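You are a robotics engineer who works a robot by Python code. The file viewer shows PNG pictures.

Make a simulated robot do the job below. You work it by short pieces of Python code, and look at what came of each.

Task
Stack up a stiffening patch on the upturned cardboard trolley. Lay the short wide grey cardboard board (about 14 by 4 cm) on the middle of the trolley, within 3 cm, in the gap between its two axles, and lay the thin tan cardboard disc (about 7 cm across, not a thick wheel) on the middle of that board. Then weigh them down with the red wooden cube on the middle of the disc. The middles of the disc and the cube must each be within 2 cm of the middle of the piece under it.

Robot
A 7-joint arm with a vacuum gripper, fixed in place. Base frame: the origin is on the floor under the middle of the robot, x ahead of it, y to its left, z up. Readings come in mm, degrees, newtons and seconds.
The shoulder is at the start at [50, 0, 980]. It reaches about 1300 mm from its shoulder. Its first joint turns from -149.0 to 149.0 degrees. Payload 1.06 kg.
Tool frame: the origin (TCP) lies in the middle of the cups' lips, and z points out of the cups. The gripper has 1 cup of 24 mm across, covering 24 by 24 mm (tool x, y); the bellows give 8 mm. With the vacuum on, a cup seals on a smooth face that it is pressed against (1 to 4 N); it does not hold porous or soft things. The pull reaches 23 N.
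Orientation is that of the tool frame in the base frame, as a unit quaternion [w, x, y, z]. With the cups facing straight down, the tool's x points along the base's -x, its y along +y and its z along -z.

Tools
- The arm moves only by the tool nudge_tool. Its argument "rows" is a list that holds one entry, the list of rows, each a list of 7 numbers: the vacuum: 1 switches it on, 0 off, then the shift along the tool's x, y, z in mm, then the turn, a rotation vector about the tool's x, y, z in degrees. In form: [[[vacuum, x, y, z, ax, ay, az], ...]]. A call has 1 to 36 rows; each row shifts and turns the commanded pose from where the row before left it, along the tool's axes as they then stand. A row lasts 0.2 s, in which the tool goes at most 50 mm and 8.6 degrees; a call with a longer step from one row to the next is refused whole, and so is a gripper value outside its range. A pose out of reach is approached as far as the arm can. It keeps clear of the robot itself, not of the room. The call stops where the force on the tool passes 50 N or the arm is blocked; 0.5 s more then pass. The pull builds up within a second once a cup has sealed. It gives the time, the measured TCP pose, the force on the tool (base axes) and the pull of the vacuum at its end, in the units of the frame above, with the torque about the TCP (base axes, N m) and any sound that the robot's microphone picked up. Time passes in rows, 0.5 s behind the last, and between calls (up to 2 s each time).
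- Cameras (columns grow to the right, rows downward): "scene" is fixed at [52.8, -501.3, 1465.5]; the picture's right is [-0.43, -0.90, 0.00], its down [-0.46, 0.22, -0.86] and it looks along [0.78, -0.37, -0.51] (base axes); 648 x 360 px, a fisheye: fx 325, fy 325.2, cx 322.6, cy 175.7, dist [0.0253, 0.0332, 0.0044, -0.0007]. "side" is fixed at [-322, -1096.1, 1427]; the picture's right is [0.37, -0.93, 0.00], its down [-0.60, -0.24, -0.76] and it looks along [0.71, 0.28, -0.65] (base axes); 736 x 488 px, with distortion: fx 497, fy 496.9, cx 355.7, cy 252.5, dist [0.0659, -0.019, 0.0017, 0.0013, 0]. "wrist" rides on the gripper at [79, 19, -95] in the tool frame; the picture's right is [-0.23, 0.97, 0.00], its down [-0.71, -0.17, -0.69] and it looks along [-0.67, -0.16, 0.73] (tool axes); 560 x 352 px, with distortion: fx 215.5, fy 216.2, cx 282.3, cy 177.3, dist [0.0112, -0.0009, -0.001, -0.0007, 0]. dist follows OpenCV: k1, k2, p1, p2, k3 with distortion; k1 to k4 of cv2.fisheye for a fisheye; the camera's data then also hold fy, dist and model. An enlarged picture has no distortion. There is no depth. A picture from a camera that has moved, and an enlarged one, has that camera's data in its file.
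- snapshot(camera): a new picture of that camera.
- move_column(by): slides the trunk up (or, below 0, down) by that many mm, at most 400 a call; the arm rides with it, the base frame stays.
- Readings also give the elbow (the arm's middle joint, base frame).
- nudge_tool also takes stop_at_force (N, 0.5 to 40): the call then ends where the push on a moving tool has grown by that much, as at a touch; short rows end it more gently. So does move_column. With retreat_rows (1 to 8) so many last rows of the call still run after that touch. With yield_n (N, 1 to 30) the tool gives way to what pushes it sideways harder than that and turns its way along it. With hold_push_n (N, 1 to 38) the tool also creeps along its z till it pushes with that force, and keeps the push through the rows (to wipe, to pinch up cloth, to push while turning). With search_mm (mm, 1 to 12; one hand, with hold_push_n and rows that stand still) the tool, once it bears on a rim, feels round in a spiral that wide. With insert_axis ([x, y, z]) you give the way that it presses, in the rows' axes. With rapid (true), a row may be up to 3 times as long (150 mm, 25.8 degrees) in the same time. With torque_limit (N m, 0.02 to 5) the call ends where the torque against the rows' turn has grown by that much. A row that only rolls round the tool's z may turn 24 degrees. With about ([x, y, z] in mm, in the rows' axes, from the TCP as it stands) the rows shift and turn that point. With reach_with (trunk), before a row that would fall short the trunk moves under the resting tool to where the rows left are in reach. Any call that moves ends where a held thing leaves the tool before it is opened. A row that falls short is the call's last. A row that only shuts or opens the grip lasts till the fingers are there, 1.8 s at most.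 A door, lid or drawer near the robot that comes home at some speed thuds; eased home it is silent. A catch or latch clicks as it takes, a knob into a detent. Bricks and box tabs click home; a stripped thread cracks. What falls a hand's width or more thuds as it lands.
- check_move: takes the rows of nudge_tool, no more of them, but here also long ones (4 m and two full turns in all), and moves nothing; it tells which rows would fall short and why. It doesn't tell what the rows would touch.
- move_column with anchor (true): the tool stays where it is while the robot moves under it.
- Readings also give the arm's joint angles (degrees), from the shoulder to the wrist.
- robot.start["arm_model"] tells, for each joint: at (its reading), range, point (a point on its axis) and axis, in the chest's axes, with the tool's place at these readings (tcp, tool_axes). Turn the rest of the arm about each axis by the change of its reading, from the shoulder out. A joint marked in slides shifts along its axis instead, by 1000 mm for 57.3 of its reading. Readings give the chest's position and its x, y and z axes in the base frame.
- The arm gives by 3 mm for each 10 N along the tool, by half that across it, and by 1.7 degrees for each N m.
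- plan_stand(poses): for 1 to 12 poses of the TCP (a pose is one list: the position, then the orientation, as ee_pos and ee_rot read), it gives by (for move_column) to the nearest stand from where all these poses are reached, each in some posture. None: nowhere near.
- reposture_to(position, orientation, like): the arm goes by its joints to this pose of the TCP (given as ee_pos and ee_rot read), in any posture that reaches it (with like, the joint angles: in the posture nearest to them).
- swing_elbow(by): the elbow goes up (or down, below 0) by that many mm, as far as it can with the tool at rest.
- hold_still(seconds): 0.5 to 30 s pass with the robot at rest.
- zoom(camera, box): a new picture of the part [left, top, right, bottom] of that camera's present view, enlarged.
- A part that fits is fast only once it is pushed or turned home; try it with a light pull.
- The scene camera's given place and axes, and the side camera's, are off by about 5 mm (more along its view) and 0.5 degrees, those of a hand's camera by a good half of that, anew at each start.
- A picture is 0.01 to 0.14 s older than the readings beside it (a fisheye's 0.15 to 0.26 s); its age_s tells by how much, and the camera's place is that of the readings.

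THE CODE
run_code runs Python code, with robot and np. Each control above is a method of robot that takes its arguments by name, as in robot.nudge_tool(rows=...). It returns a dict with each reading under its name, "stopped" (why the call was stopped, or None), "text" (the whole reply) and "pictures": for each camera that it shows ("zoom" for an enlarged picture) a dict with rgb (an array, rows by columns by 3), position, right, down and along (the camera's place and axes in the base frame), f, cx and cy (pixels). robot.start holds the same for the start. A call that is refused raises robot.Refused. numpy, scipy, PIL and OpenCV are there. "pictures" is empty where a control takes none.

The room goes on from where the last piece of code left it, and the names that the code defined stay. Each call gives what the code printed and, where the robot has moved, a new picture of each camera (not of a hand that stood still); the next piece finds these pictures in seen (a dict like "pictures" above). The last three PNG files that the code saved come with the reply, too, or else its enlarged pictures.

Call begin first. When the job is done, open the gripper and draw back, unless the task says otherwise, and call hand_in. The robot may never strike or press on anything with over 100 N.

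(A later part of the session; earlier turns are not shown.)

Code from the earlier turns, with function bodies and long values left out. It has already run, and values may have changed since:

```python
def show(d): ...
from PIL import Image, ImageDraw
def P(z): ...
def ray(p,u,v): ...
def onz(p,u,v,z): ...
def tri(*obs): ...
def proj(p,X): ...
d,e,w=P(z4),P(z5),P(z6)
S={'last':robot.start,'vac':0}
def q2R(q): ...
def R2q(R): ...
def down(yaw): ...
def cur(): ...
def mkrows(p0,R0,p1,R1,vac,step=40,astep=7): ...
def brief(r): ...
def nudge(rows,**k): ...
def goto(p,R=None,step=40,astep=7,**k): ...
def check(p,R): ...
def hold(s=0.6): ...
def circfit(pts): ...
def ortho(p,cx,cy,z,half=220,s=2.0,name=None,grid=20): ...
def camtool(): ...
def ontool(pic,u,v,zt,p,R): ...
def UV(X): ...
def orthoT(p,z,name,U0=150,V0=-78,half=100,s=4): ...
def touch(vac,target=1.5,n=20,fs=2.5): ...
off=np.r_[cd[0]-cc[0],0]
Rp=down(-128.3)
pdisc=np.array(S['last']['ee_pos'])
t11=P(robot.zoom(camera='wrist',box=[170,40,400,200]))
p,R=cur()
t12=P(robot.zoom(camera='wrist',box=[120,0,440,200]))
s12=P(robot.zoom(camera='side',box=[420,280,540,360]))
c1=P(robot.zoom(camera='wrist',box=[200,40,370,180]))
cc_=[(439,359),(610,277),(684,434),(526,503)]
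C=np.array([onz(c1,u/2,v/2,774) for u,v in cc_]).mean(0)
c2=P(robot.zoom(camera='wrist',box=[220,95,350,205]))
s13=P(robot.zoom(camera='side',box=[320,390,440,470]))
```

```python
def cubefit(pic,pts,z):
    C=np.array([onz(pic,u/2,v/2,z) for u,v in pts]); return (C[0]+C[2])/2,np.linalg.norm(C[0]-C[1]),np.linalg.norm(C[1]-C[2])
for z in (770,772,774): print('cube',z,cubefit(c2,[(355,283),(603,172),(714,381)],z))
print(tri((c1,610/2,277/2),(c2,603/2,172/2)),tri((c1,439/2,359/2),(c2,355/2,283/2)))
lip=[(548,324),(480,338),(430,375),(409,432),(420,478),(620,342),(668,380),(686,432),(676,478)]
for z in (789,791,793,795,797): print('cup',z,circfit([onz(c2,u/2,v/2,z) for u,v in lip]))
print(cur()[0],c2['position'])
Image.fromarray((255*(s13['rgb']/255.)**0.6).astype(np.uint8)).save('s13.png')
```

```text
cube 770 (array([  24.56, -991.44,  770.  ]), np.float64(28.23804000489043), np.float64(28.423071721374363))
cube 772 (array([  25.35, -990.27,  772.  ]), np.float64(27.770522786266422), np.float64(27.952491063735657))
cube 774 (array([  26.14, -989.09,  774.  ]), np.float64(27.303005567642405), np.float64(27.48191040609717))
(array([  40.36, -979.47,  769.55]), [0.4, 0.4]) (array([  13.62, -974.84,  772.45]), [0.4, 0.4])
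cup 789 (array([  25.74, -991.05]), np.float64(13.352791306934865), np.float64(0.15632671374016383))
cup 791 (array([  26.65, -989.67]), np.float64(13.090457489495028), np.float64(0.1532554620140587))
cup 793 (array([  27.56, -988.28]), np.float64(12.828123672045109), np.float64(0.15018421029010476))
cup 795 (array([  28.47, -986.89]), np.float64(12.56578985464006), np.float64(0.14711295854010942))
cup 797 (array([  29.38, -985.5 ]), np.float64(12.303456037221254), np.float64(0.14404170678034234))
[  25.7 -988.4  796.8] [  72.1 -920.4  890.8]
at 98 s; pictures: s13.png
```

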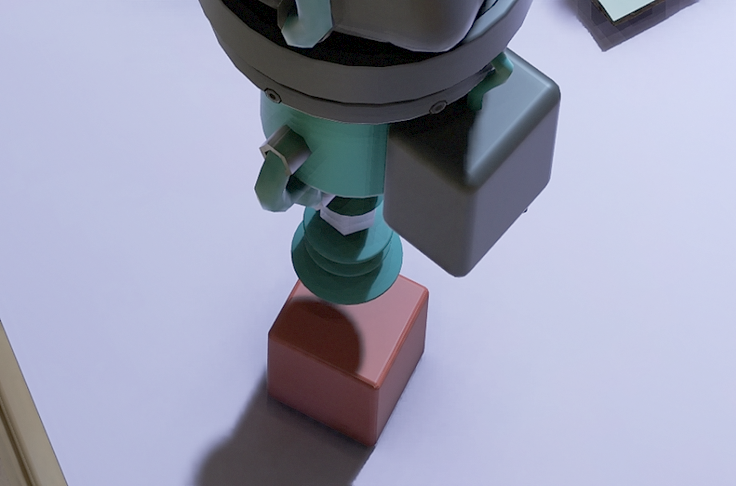

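```python
def shift(dx,dy,dz,n=1,**k):
    p,R=cur(); d=R.inv().apply(np.array([dx,dy,dz],float)/n)
    return nudge([[S['vac'],*map(float,d),0,0,0]]*n,**k)
shift(-2.2,-2.4,-16,n=8,stop_at_force=2.5); hold(0.8)
def cubelook():
    c=P(robot.zoom(camera='wrist',box=[225,110,345,200]))
    Image.fromarray((255*(c['rgb']/255.)**0.6).astype(np.uint8)).resize((1120,700),Image.BICUBIC).save('c3.png')
    s=P(robot.zoom(camera='side',box=[320,400,440,480]))
    Image.fromarray((255*(s['rgb']/255.)**0.6).astype(np.uint8)).save('s14.png')
    return c,s
c3,s14=cubelook()
ortho(c3,25,-990,772,half=30,s=12,name='oc.png',grid=5)
```

```text
t 100.4 pos [23.4, -992.3, 783.8] yaw -110.1 zax [0.0, 0.003, -1.0] F [0.2, -0.3, -0.6] pull 0.1 j [91.5, 89.8, 14.8, 14.6, -0.1, -89.9, 18.5] stopped None {"joints allow a turn about the tool's z of": [150.0, -190.0]}
t 101.2 pos [23.4, -992.2, 783.9] yaw -110.1 zax [0.0, 0.003, -1.0] F [-0.7, -0.5, 0.9] pull 0.0 j [91.5, 89.8, 14.8, 14.6, -0.1, -89.9, 18.5] stopped None {'mean force': [-0.15, 0.1, -0.25]}
at 101 s; pictures: scene, wrist, side, c3.png, s14.png, oc.png
```

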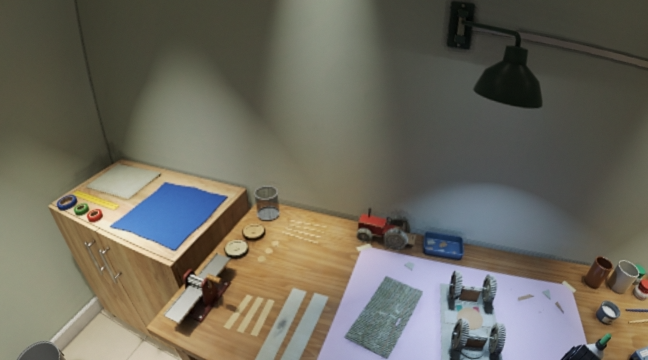

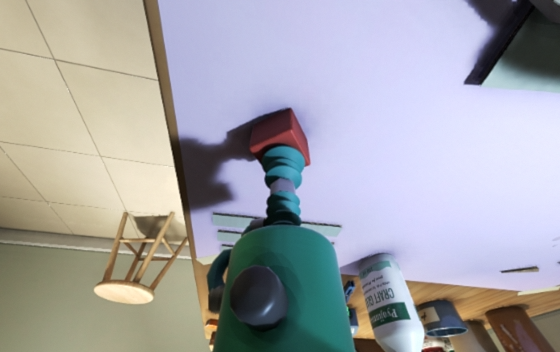

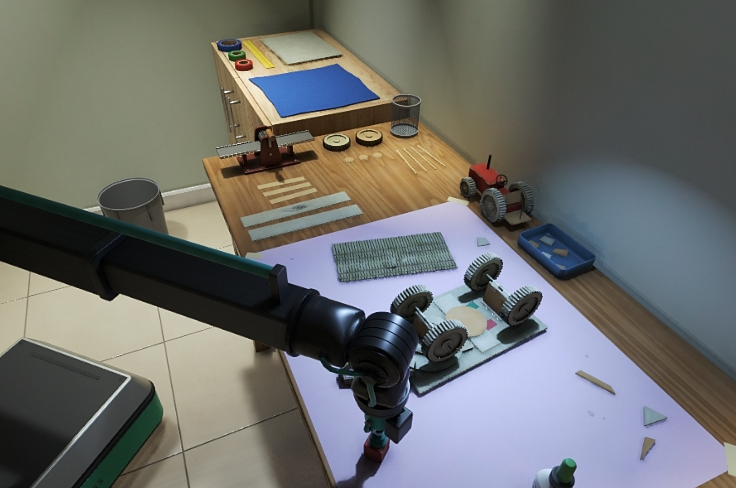

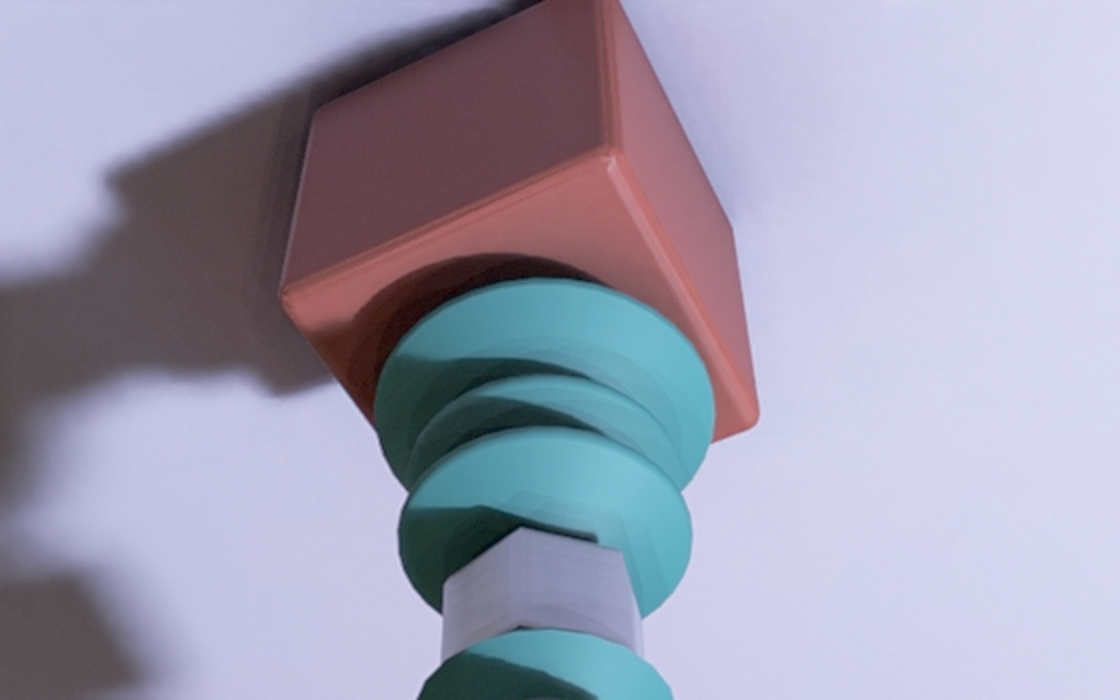

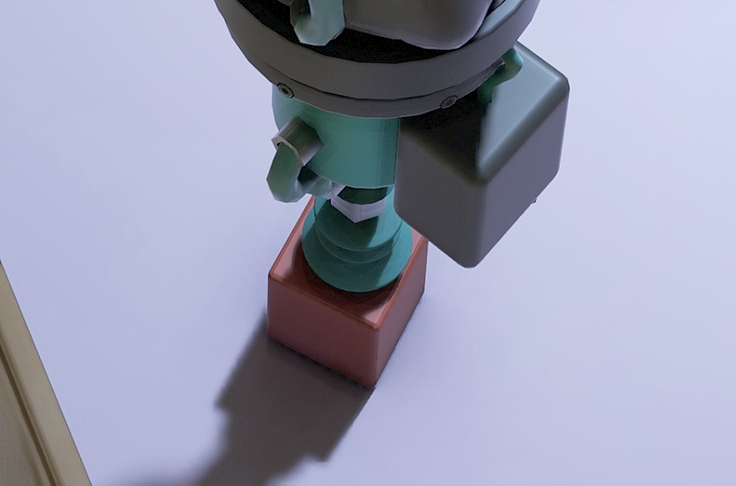

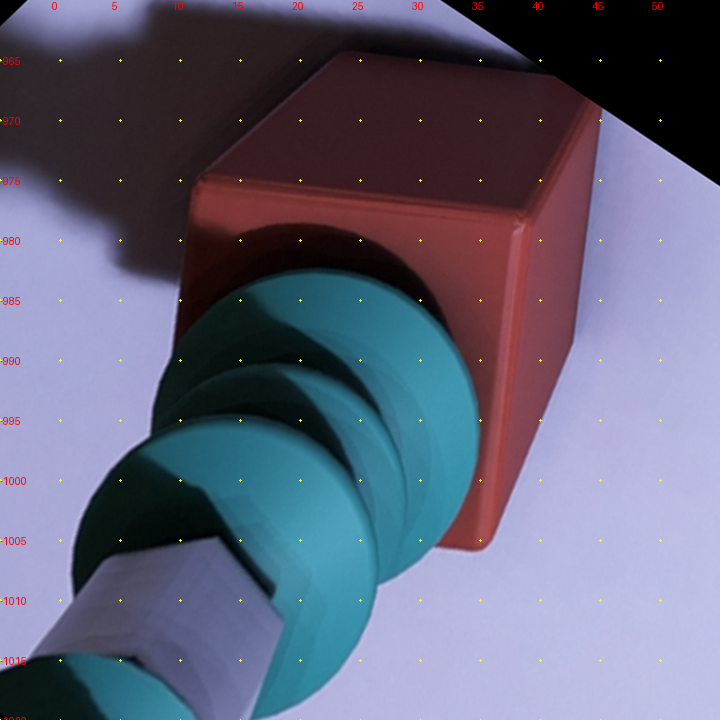

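```python
shift(-0.4,0.6,-1.0)
print(touch(0,target=1.5,n=14))
c4,s15=cubelook()
ortho(c4,25,-990,772,half=30,s=12,name='oc.png',grid=5)
```

```text
t 101.7 pos [24.3, -989.8, 781.9] yaw -110.1 zax [0.0, 0.003, -1.0] F [0.4, -1.5, 0.5] pull 0.2 j [91.5, 89.7, 14.8, 14.5, -0.1, -89.8, 18.5] stopped None {"joints allow a turn about the tool's z of": [150.0, -190.0]}
t 103.7 pos [24.1, -991.7, 775.6] yaw -110.1 zax [0.0, 0.003, -1.0] F [-1.1, 0.9, 2.5] pull 0.0 j [91.6, 89.3, 14.8, 14.6, -0.1, -89.4, 18.4] stopped stopped in row 8: the force on the tool changed by as much as was asked; the commanded pose now lies on the row's line, as far along as the tool got {"joints allow a turn about the tool's z of": [150.0, -190.0], 'stopped in row 8': "the force on the tool changed by as much as was asked; the commanded pose now lies on the row's line, as far along as the tool got"}
t 104.3 pos [24.1, -991.7, 775.6] yaw -110.1 zax [0.0, 0.003, -1.0] F [-0.2, -0.1, 2.6] pull 0.1 j [91.6, 89.3, 14.8, 14.6, -0.1, -89.4, 18.4] stopped None {'mean force': [-0.2, -0.38, 2.23]}
True
at 104 s; pictures: scene, wrist, side, c3.png, s14.png, oc.png
```

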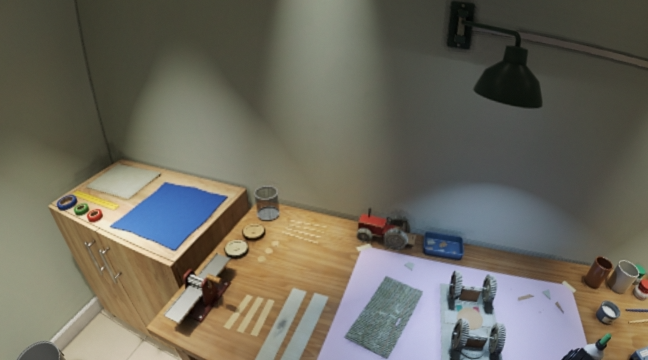

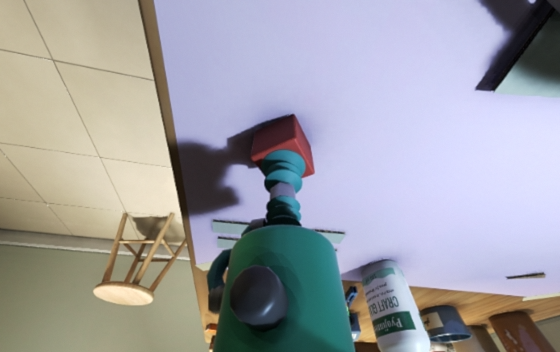

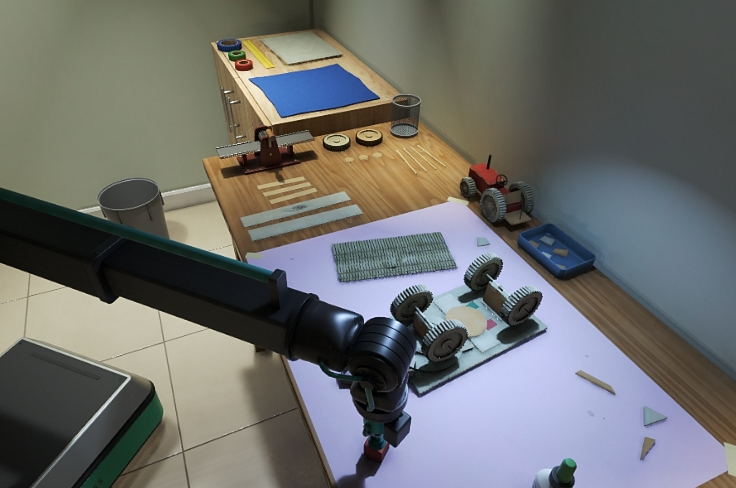

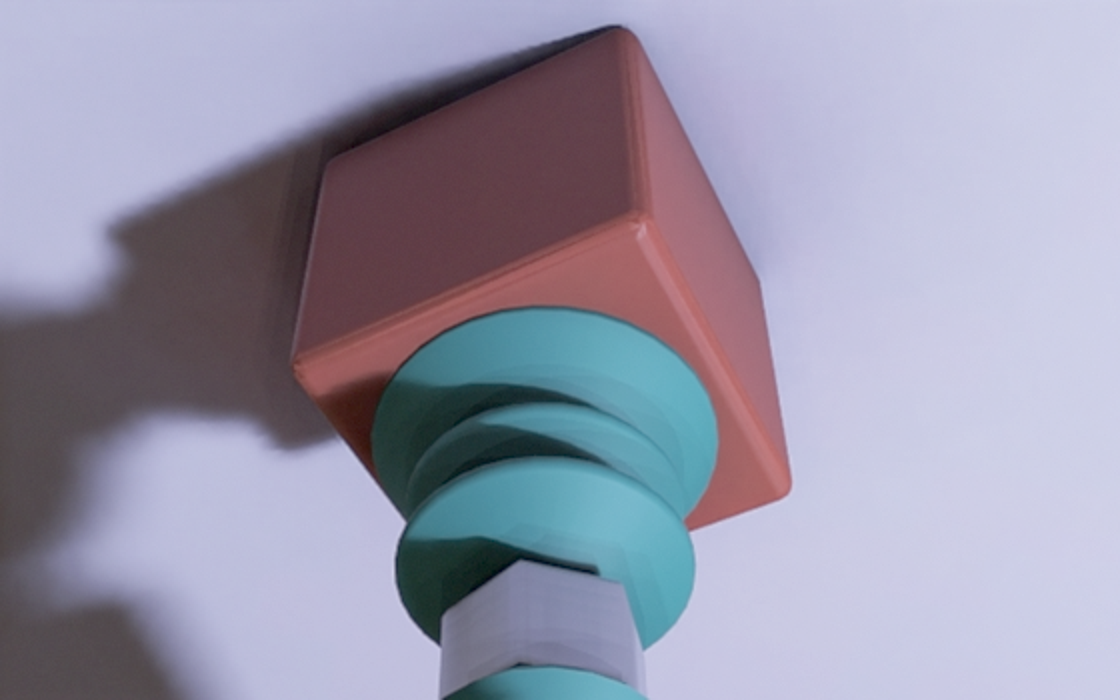

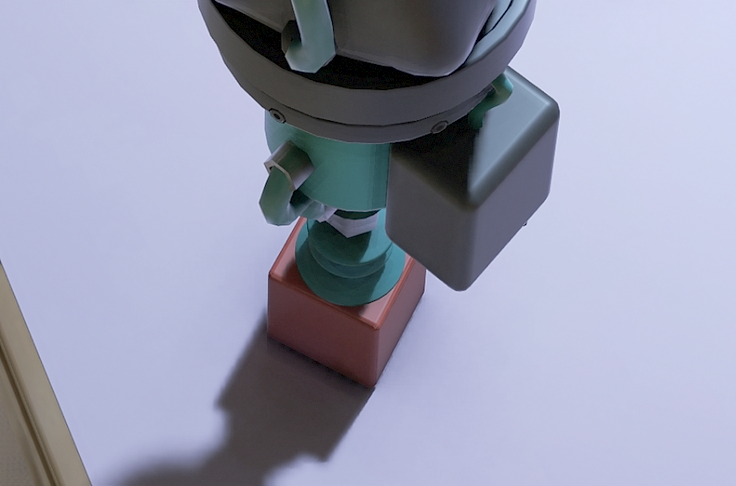

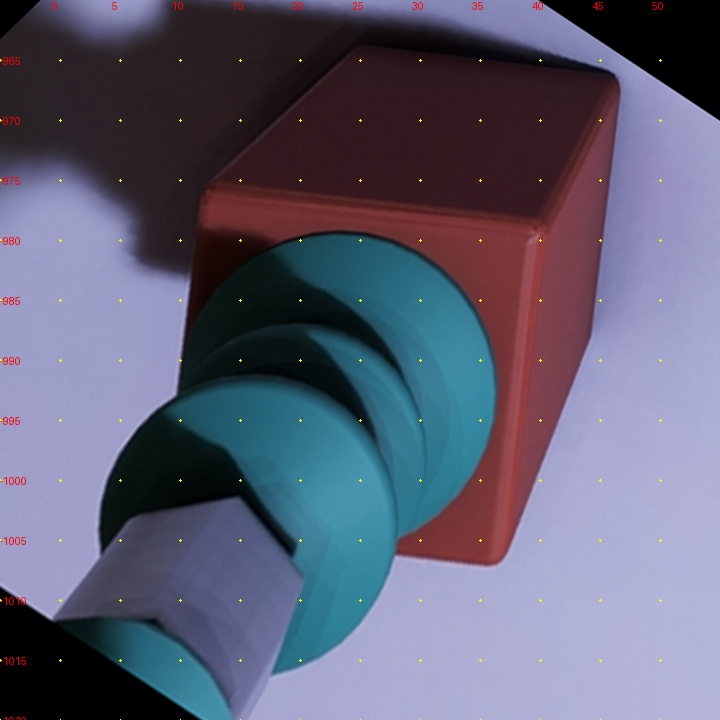

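```python
S['vac']=1
r=nudge([[1,0,0,0.3,0,0,0]]+[[1,0,0,0,0,0,0]]*6)
if r['pull']>5:
    nudge([[1,0,0,-3,0,0,0]]*6); r=hold(1.0)
    c5,s16=cubelook()
```

```text
t 106.3 pos [24.0, -991.6, 775.2] yaw -110.0 zax [-0.008, 0.004, -1.0] F [0.0, -0.9, 0.8] pull 23.0 j [91.5, 89.3, 14.8, 14.6, -0.5, -89.6, 18.5] stopped None {'mean force': [-0.34, 0.08, 1.34], "joints allow a turn about the tool's z of": [150.0, -190.0]}
t 107.8 pos [21.8, -990.6, 792.2] yaw -110.0 zax [-0.008, 0.004, -1.0] F [-0.6, 0.1, 0.5] pull 23.2 j [91.5, 90.3, 14.8, 14.6, -0.5, -90.6, 18.5] stopped None {"joints allow a turn about the tool's z of": [150.0, -190.0]}
t 108.8 pos [21.9, -990.6, 792.1] yaw -110.0 zax [-0.008, 0.004, -1.0] F [0.5, -0.6, -0.8] pull 23.4 j [91.5, 90.3, 14.8, 14.6, -0.5, -90.6, 18.5] stopped None {'mean force': [-0.07, -0.13, -0.16]}
at 109 s; pictures: scene, wrist, side, c3.png, s14.png
```

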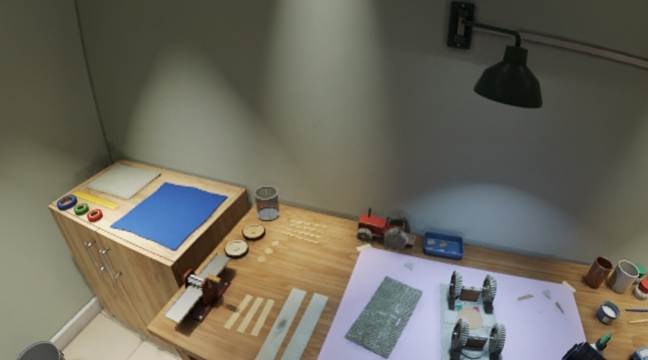

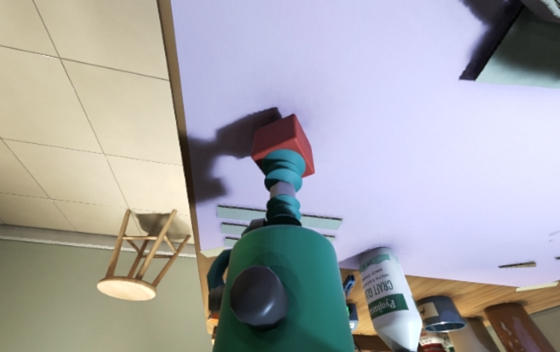

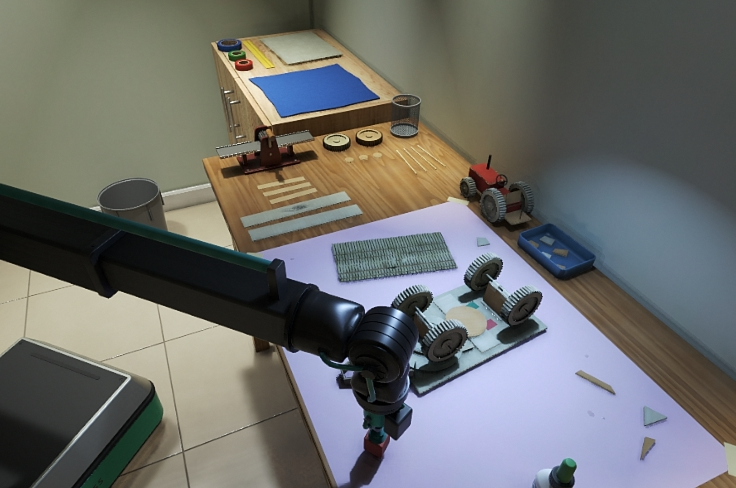

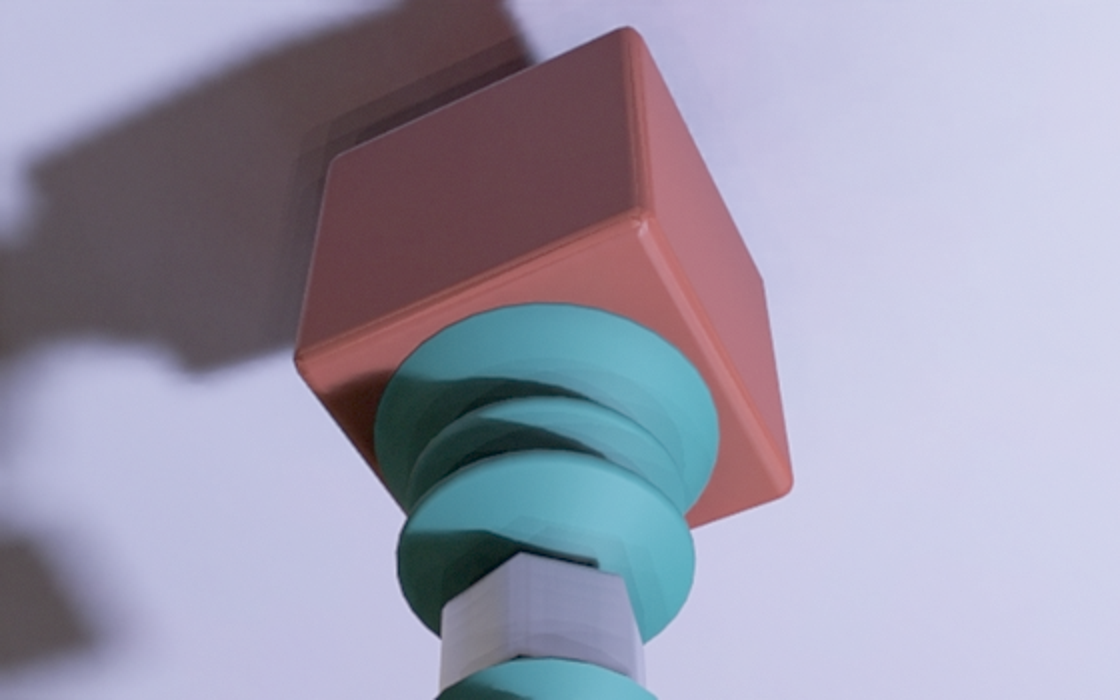

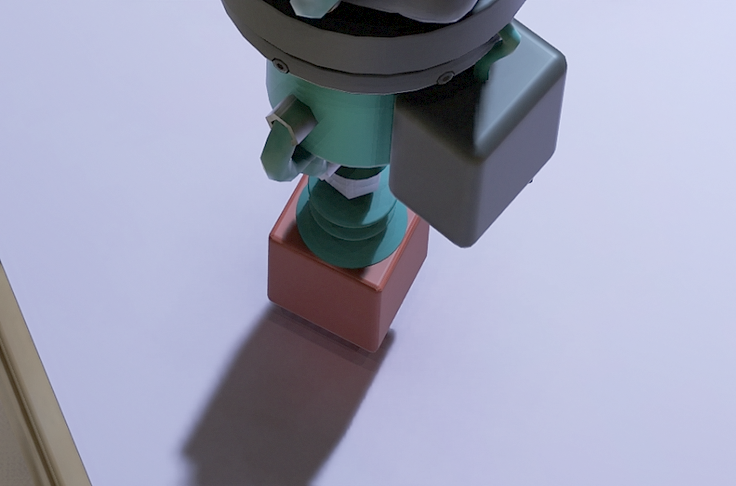

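```python
offc=down(-110).inv().apply([1.5,0.8,0])
dcen=pdisc+Rp.apply(off); Tc=dcen-Rp.apply(offc); print(dcen,UV(dcen),Tc)
p,R=cur()
goto([p[0],p[1],925],down(-110),step=20)
goto([Tc[0],Tc[1],920],Rp,step=25); hold(0.6)
goto([Tc[0],Tc[1],880],Rp,step=12); hold(0.6)
goto([Tc[0],Tc[1],805],Rp,step=5,stop_at_force=3); hold(0.6)
t13=P(robot.zoom(camera='wrist',box=[150,40,420,220]))
robot.zoom(camera='side',box=[410,260,550,370])
```

```text
[  300.87 -1058.71   765.1 ] [154.5 -77.7 765.1] [  299.19 -1059.     765.1 ]
t 110.7 pos [23.2, -989.8, 923.2] yaw -110.0 zax [0.0, 0.003, -1.0] F [-0.5, 0.4, -0.1] pull 22.7 j [91.5, 97.9, 15.0, 14.8, 0.0, -98.0, 18.5] stopped None {"joints allow a turn about the tool's z of": [150.0, -190.0]}
t 113.5 pos [299.2, -1059.2, 924.3] yaw -128.2 zax [0.003, -0.005, -1.0] F [0.7, -0.3, 0.5] pull 22.9 j [76.8, 97.2, 17.8, 17.6, 0.1, -97.0, 51.4] stopped None {"joints allow a turn about the tool's z of": [120.0, -220.0]}
t 114.1 pos [299.0, -1059.2, 924.1] yaw -128.2 zax [0.003, -0.005, -1.0] F [-0.3, -0.3, 0.2] pull 23.0 j [76.8, 97.2, 17.8, 17.6, 0.2, -97.0, 51.3] stopped None {'mean force': [0.06, 0.01, -0.32]}
t 115.2 pos [298.7, -1059.7, 877.7] yaw -128.6 zax [-0.004, -0.002, -1.0] F [-1.0, -0.1, 0.4] pull 23.3 j [76.7, 94.8, 17.6, 17.5, -0.1, -94.8, 51.7] stopped None {"joints allow a turn about the tool's z of": [120.0, -220.0]}
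t 115.8 pos [298.6, -1059.4, 879.0] yaw -128.6 zax [-0.004, -0.002, -1.0] F [0.6, 1.3, -0.1] pull 23.4 j [76.7, 94.8, 17.6, 17.5, -0.1, -94.9, 51.7] stopped None {'mean force': [0.2, 0.0, -0.28]}
t 119.3 pos [299.4, -1057.2, 805.0] yaw -128.6 zax [-0.004, -0.002, -1.0] F [0.2, -0.3, 0.0] pull 22.8 j [76.7, 90.9, 17.5, 17.3, -0.1, -90.9, 51.7] stopped None {"joints allow a turn about the tool's z of": [120.0, -220.0]}
t 119.9 pos [299.4, -1057.3, 804.5] yaw -128.6 zax [-0.004, -0.002, -1.0] F [0.4, 0.2, 0.2] pull 22.9 j [76.7, 90.9, 17.5, 17.3, -0.1, -90.9, 51.7] stopped None {'mean force': [0.16, -0.15, -0.1]}
at 120 s; pictures: scene, wrist, side, 183_zoom.png, 184_zoom.png
```

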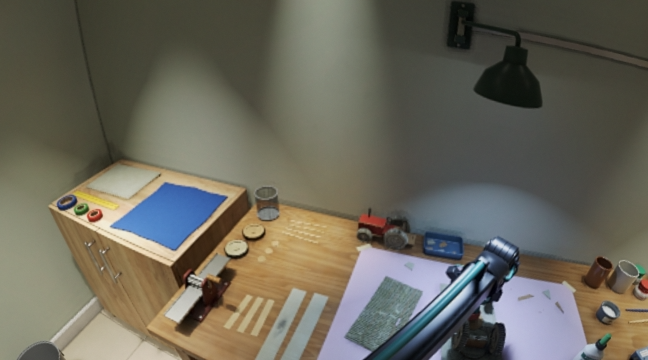

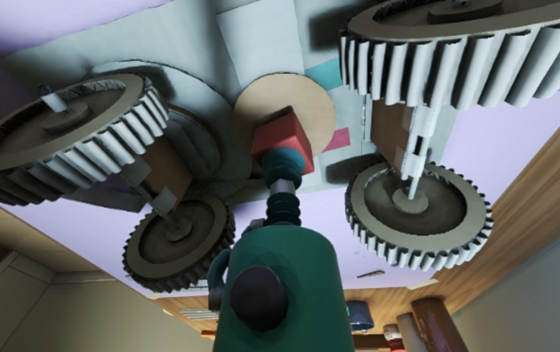

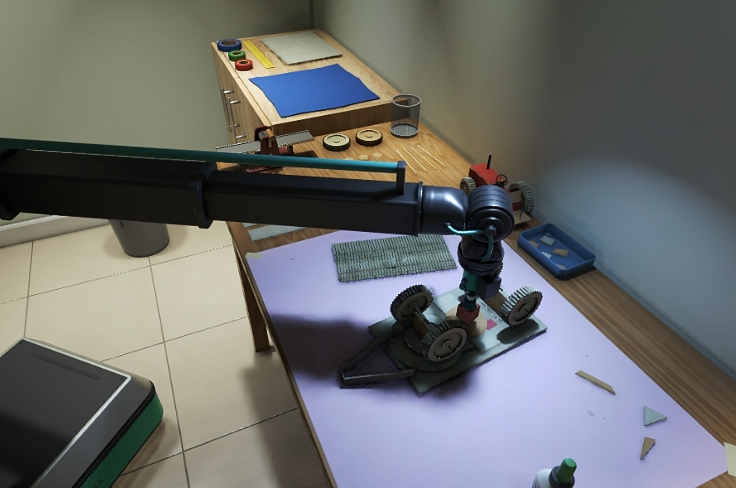

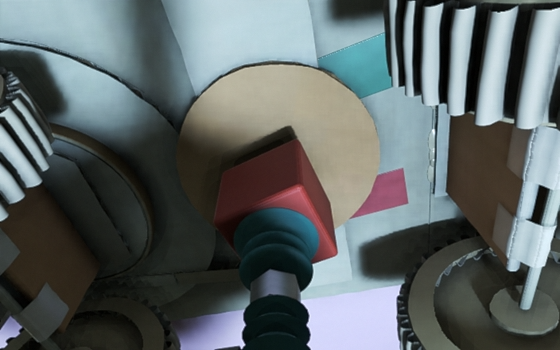

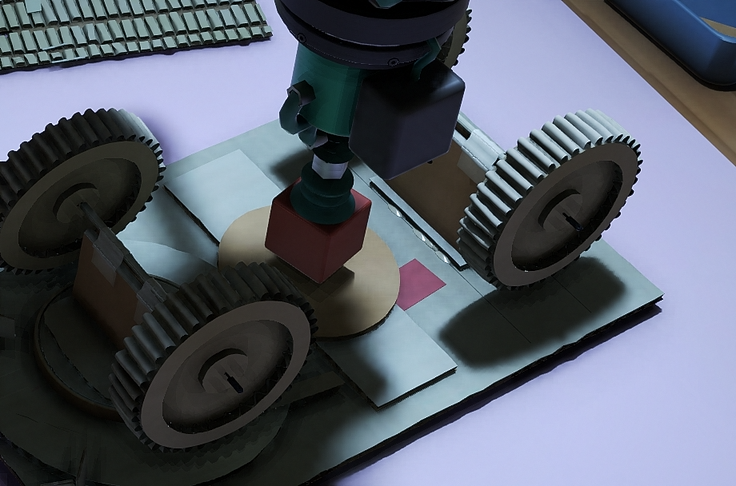

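```python
p,R=cur()
dc=circfit([onz(t13,u,v,761) for u,v in [(275,65),(220,79),(186,115),(176,155),(190,197),(330,77),(367,108),(381,150),(370,192),(345,221)]])
cm=(onz(t13,213,224,p[2]-3)+onz(t13,334,236,p[2]-3))/2
print(dc,cm,np.linalg.norm(onz(t13,213,224,p[2]-3)-onz(t13,334,236,p[2]-3))/2**.5)
dxy=np.clip(dc[0]-cm[:2],-4,4); print(dxy)
shift(dxy[0],dxy[1],-2,n=2)
ok=touch(1,target=1.0,fs=2.2,n=16); print(ok)
t14=P(robot.zoom(camera='wrist',box=[150,40,420,220]))
robot.zoom(camera='side',box=[410,260,550,370])
```

```text
(array([  303.57, -1059.  ]), np.float64(36.43791183388261), np.float64(0.598983901887209)) [  305.56 -1055.74   801.5 ] 24.944372913042507
[-1.99 -3.26]
t 120.6 pos [298.3, -1061.9, 802.5] yaw -128.6 zax [-0.004, -0.002, -1.0] F [0.4, 0.4, -0.3] pull 22.4 j [76.9, 90.8, 17.6, 17.4, -0.1, -90.9, 51.6] stopped None {"joints allow a turn about the tool's z of": [120.0, -220.0]}
t 123.3 pos [298.4, -1061.7, 793.1] yaw -128.6 zax [-0.004, -0.002, -1.0] F [1.0, 0.6, 0.4] pull 23.0 j [76.8, 90.3, 17.6, 17.4, -0.1, -90.3, 51.6] stopped stopped in row 11: the force on the tool changed by as much as was asked; the commanded pose now lies on the row's line, as far along as the tool got {"joints allow a turn about the tool's z of": [120.0, -220.0], 'stopped in row 11': "the force on the tool changed by as much as was asked; the commanded pose now lies on the row's line, as far along as the tool got"}
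t 123.9 pos [298.4, -1061.7, 793.1] yaw -128.6 zax [-0.004, -0.002, -1.0] F [0.1, 0.3, -0.2] pull 23.4 j [76.8, 90.3, 17.6, 17.4, -0.1, -90.3, 51.6] stopped None {'mean force': [0.25, 0.3, 0.27]}
t 125.0 pos [298.4, -1061.7, 792.9] yaw -128.6 zax [-0.003, 0.001, -1.0] F [-0.2, -1.4, 1.6] pull 22.7 j [76.8, 90.3, 17.6, 17.4, -0.1, -90.3, 51.6] stopped None {'mean force': [0.06, -0.62, 2.08], "joints allow a turn about the tool's z of": [120.0, -220.0]}
True
at 125 s; pictures: scene, wrist, side, 190_zoom.png, 191_zoom.png
```

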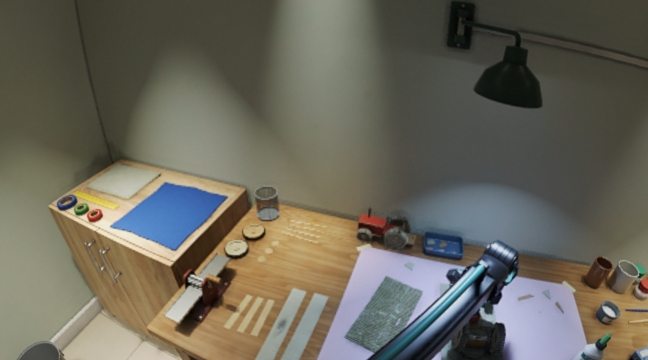

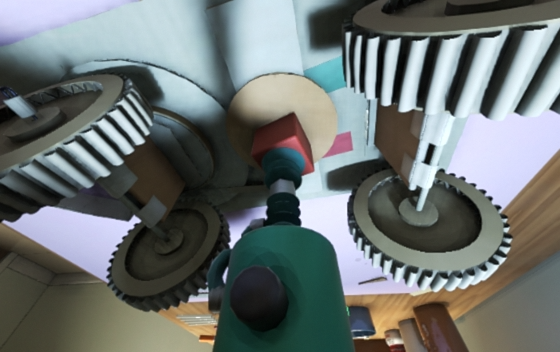

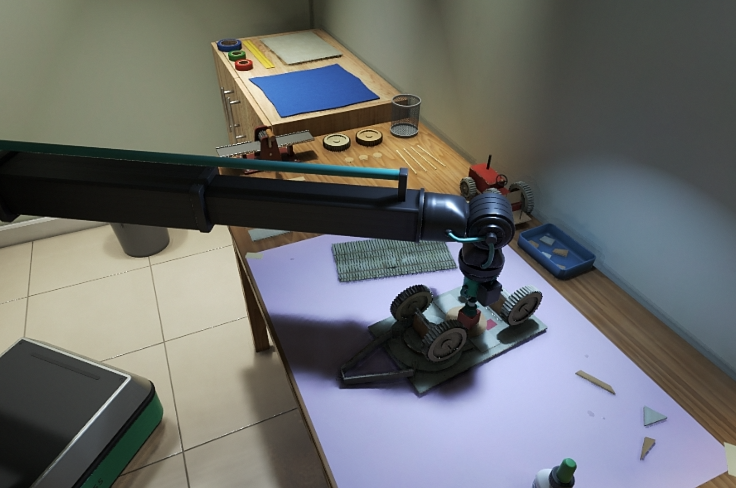

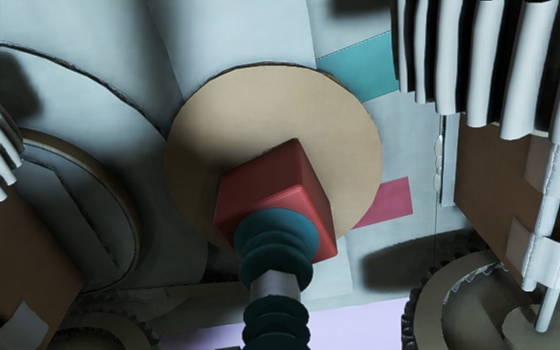

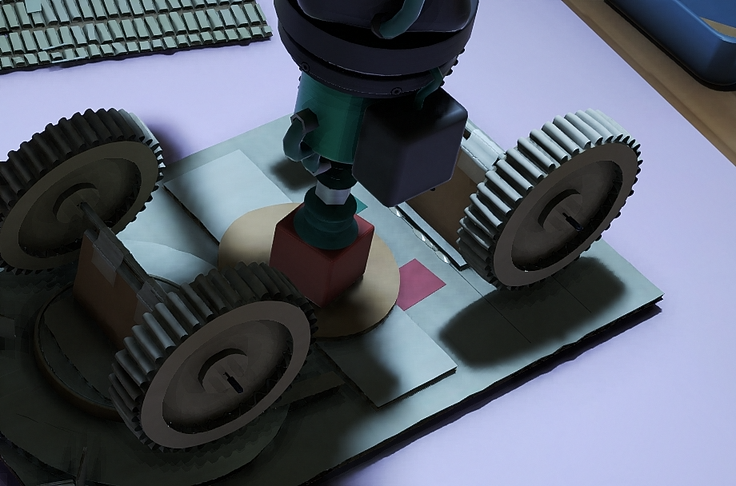

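```python
dc=circfit([onz(t14,u,v,761) for u,v in [(272,65),(215,79),(177,116),(165,160),(178,206),(330,77),(368,110),(383,158),(372,200),(345,234)]])
A=onz(t14,221,176,761)[:2];B=onz(t14,298,137,761)[:2]
L=np.linalg.norm(B-A);nrm=np.array([(B-A)[1],-(B-A)[0]])/L
if nrm@((A+B)/2-t14['position'][:2])<0: nrm=-nrm
cm=(A+B)/2+nrm*L/2
print(dc,L,cm,'offset',cm-dc[0])
if np.linalg.norm(cm-dc[0])<7:
    S['vac']=0
    nudge([[0,0,0,0,0,0,0]]*7)
    nudge([[0,0,0,-2,0,0,0]]*5+[[0,0,0,-6,0,0,0]]*4); hold(0.6)
    p,R=cur()
    goto([p[0],p[1],930],R,step=15)
    goto([322,-1030,935],down(-115),step=15); hold(1.0)
    t15=P(robot.zoom(camera='wrist',box=[130,0,450,200]))
    orthoT(t15,759,'o15.png',half=150,s=2.8,U0=140)
    s17=P(robot.zoom(camera='side',box=[400,265,560,385]))
    Image.fromarray((255*(s17['rgb']/255.)**0.7).astype(np.uint8)).save('s17.png')
```

```text
(array([  304.28, -1057.76]), np.float64(36.29427891170201), np.float64(0.4236668592252215)) 29.089616533282292 [  301.27 -1062.5 ] offset [-3.01 -4.74]
t 127.0 pos [297.5, -1062.5, 791.8] yaw -128.0 zax [0.0, 0.0, -1.0] F [-0.4, 0.6, 0.4] pull 0.1 j [76.8, 90.3, 17.6, 17.4, -0.1, -90.3, 51.1] stopped None {'mean force': [0.49, -0.17, 1.22], "joints allow a turn about the tool's z of": [120.0, -220.0]}
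t 129.1 pos [297.3, -1062.2, 825.1] yaw -128.0 zax [0.0, 0.0, -1.0] F [0.2, -0.5, 0.2] pull 0.0 j [76.9, 92.0, 17.6, 17.4, -0.1, -92.1, 51.1] stopped None {"joints allow a turn about the tool's z of": [120.0, -220.0]}
t 129.7 pos [297.4, -1062.3, 824.6] yaw -128.0 zax [0.0, 0.0, -1.0] F [-0.5, -0.3, 0.4] pull 0.0 j [76.9, 92.0, 17.6, 17.4, -0.1, -92.1, 51.1] stopped None {'mean force': [0.15, -0.04, -0.35]}
t 131.8 pos [296.7, -1061.4, 930.6] yaw -128.0 zax [0.0, 0.0, -1.0] F [0.9, 0.1, -0.7] pull 0.0 j [76.9, 97.6, 17.8, 17.7, -0.1, -97.6, 51.1] stopped None {"joints allow a turn about the tool's z of": [120.0, -220.0]}
t 132.9 pos [322.2, -1032.2, 934.8] yaw -115.2 zax [-0.002, -0.001, -1.0] F [0.1, -0.7, 0.2] pull 0.0 j [75.1, 97.9, 17.2, 17.0, -0.1, -97.9, 40.0] stopped None {"joints allow a turn about the tool's z of": [130.0, -210.0]}
t 133.9 pos [322.2, -1032.4, 934.6] yaw -115.2 zax [0.0, 0.0, -1.0] F [-0.1, 0.2, -0.2] pull 0.0 j [75.2, 97.9, 17.2, 17.0, -0.1, -98.0, 40.0] stopped None {'mean force': [0.06, 0.31, -0.06]}
at 134 s; pictures: scene, wrist, side, o15.png, s17.png
```

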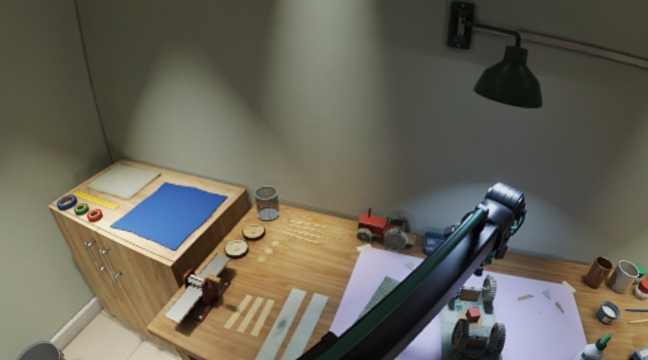

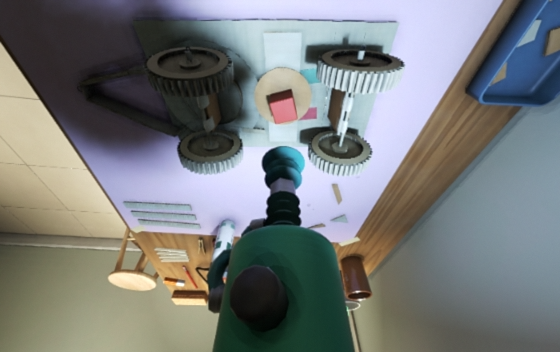

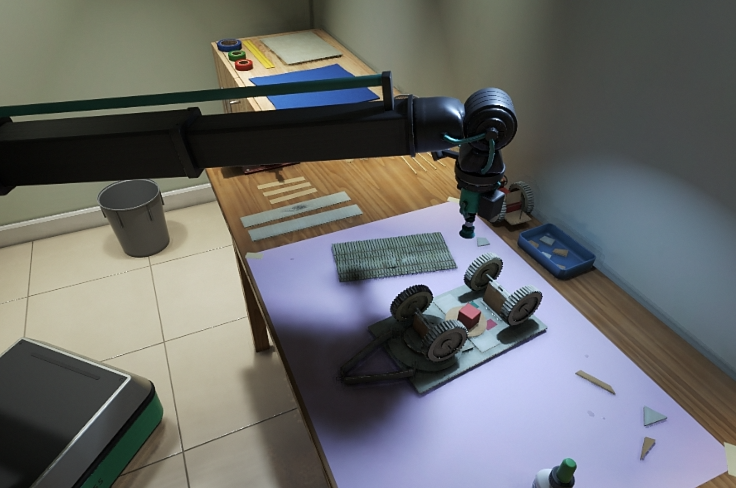

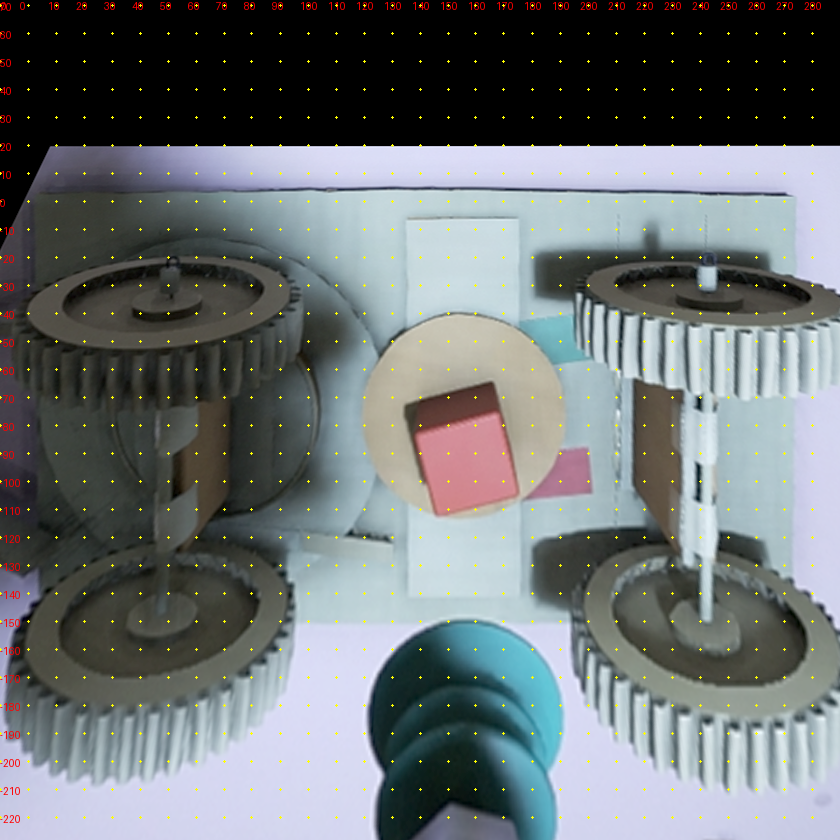

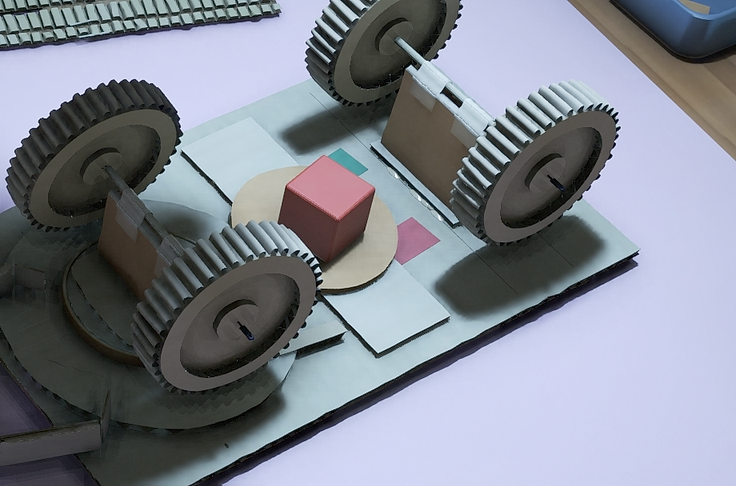

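```python
goto([400,-800,980],down(-80),step=35)
goto([620,-380,980],down(-10),step=35); hold(2.0)
n=robot.snapshot(camera='side')['pictures']['side']['rgb'].astype(float);o=robot.start['pictures']['side']['rgb'].astype(float)
Image.fromarray(np.clip(np.abs(n*o.mean()/n.mean()-o)*3,0,255).astype(np.uint8)).save('diff.png')
f1=P(robot.zoom(camera='side',box=[310,235,560,405]));Image.fromarray(f1['rgb']).save('f1.png')
f2=P(robot.zoom(camera='scene',box=[425,265,525,360]));Image.fromarray(f2['rgb']).save('f2.png')
```

```text
t 135.9 pos [398.2, -797.9, 982.2] yaw -80.3 zax [0.002, -0.001, -1.0] F [-0.9, 0.3, -0.5] pull 0.0 j [66.4, 102.6, 11.9, 11.7, 0.0, -102.5, 13.8] stopped None {"joints allow a turn about the tool's z of": [150.0, -180.0]}
t 139.3 pos [619.8, -378.6, 979.6] yaw -9.6 zax [0.0, 0.002, -1.0] F [-0.4, 0.4, 0.3] pull 0.0 j [33.5, 105.7, 6.7, 6.6, 0.2, -105.9, -23.9] stopped None {"joints allow a turn about the tool's z of": [190.0, -140.0]}
t 141.3 pos [620.8, -379.2, 980.3] yaw -9.8 zax [0.0, 0.004, -1.0] F [-0.2, 0.6, 0.7] pull 0.1 j [33.7, 105.7, 6.7, 6.6, 0.2, -105.9, -23.9] stopped None {'mean force': [0.14, 0.12, -0.03]}
at 141 s; pictures: scene, wrist, side, diff.png, f1.png, f2.png
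```

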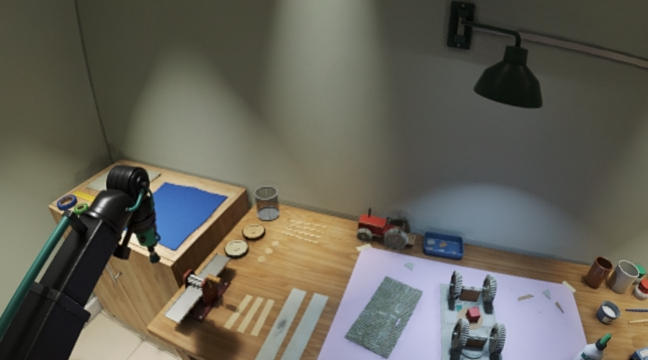

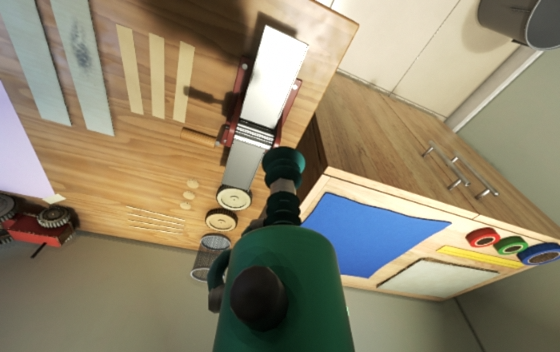

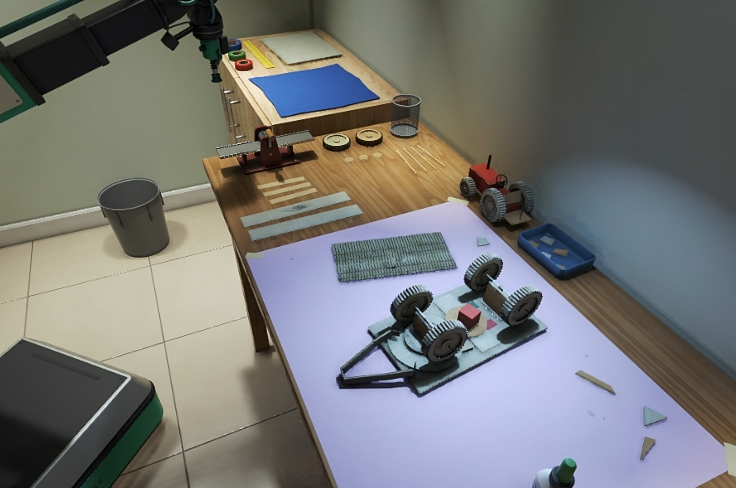

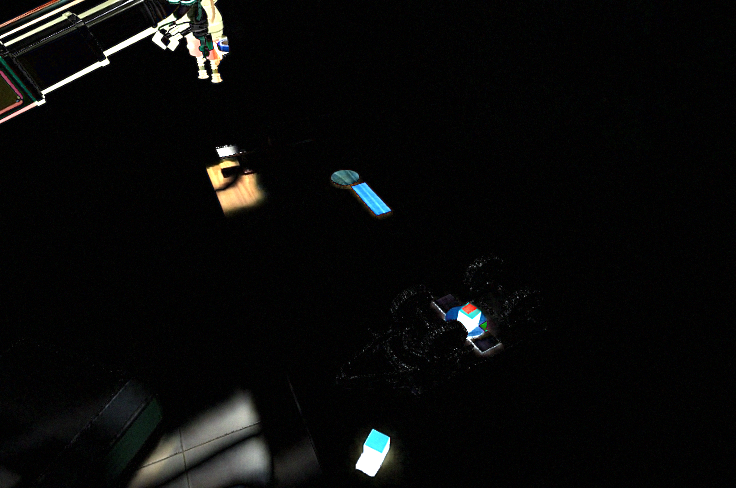

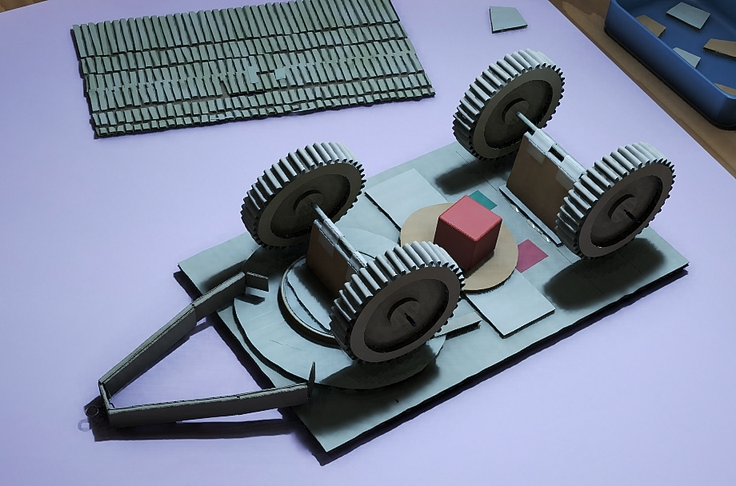

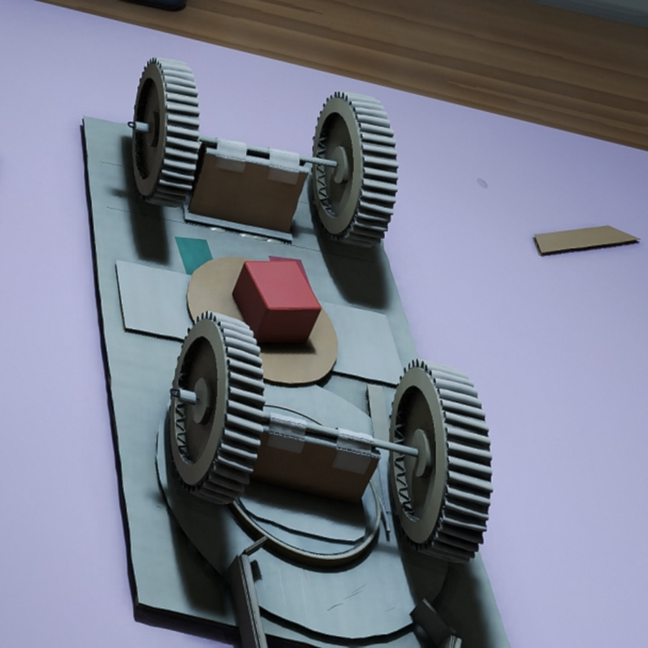

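Request:
hand_in()

```text
Handed in.
```

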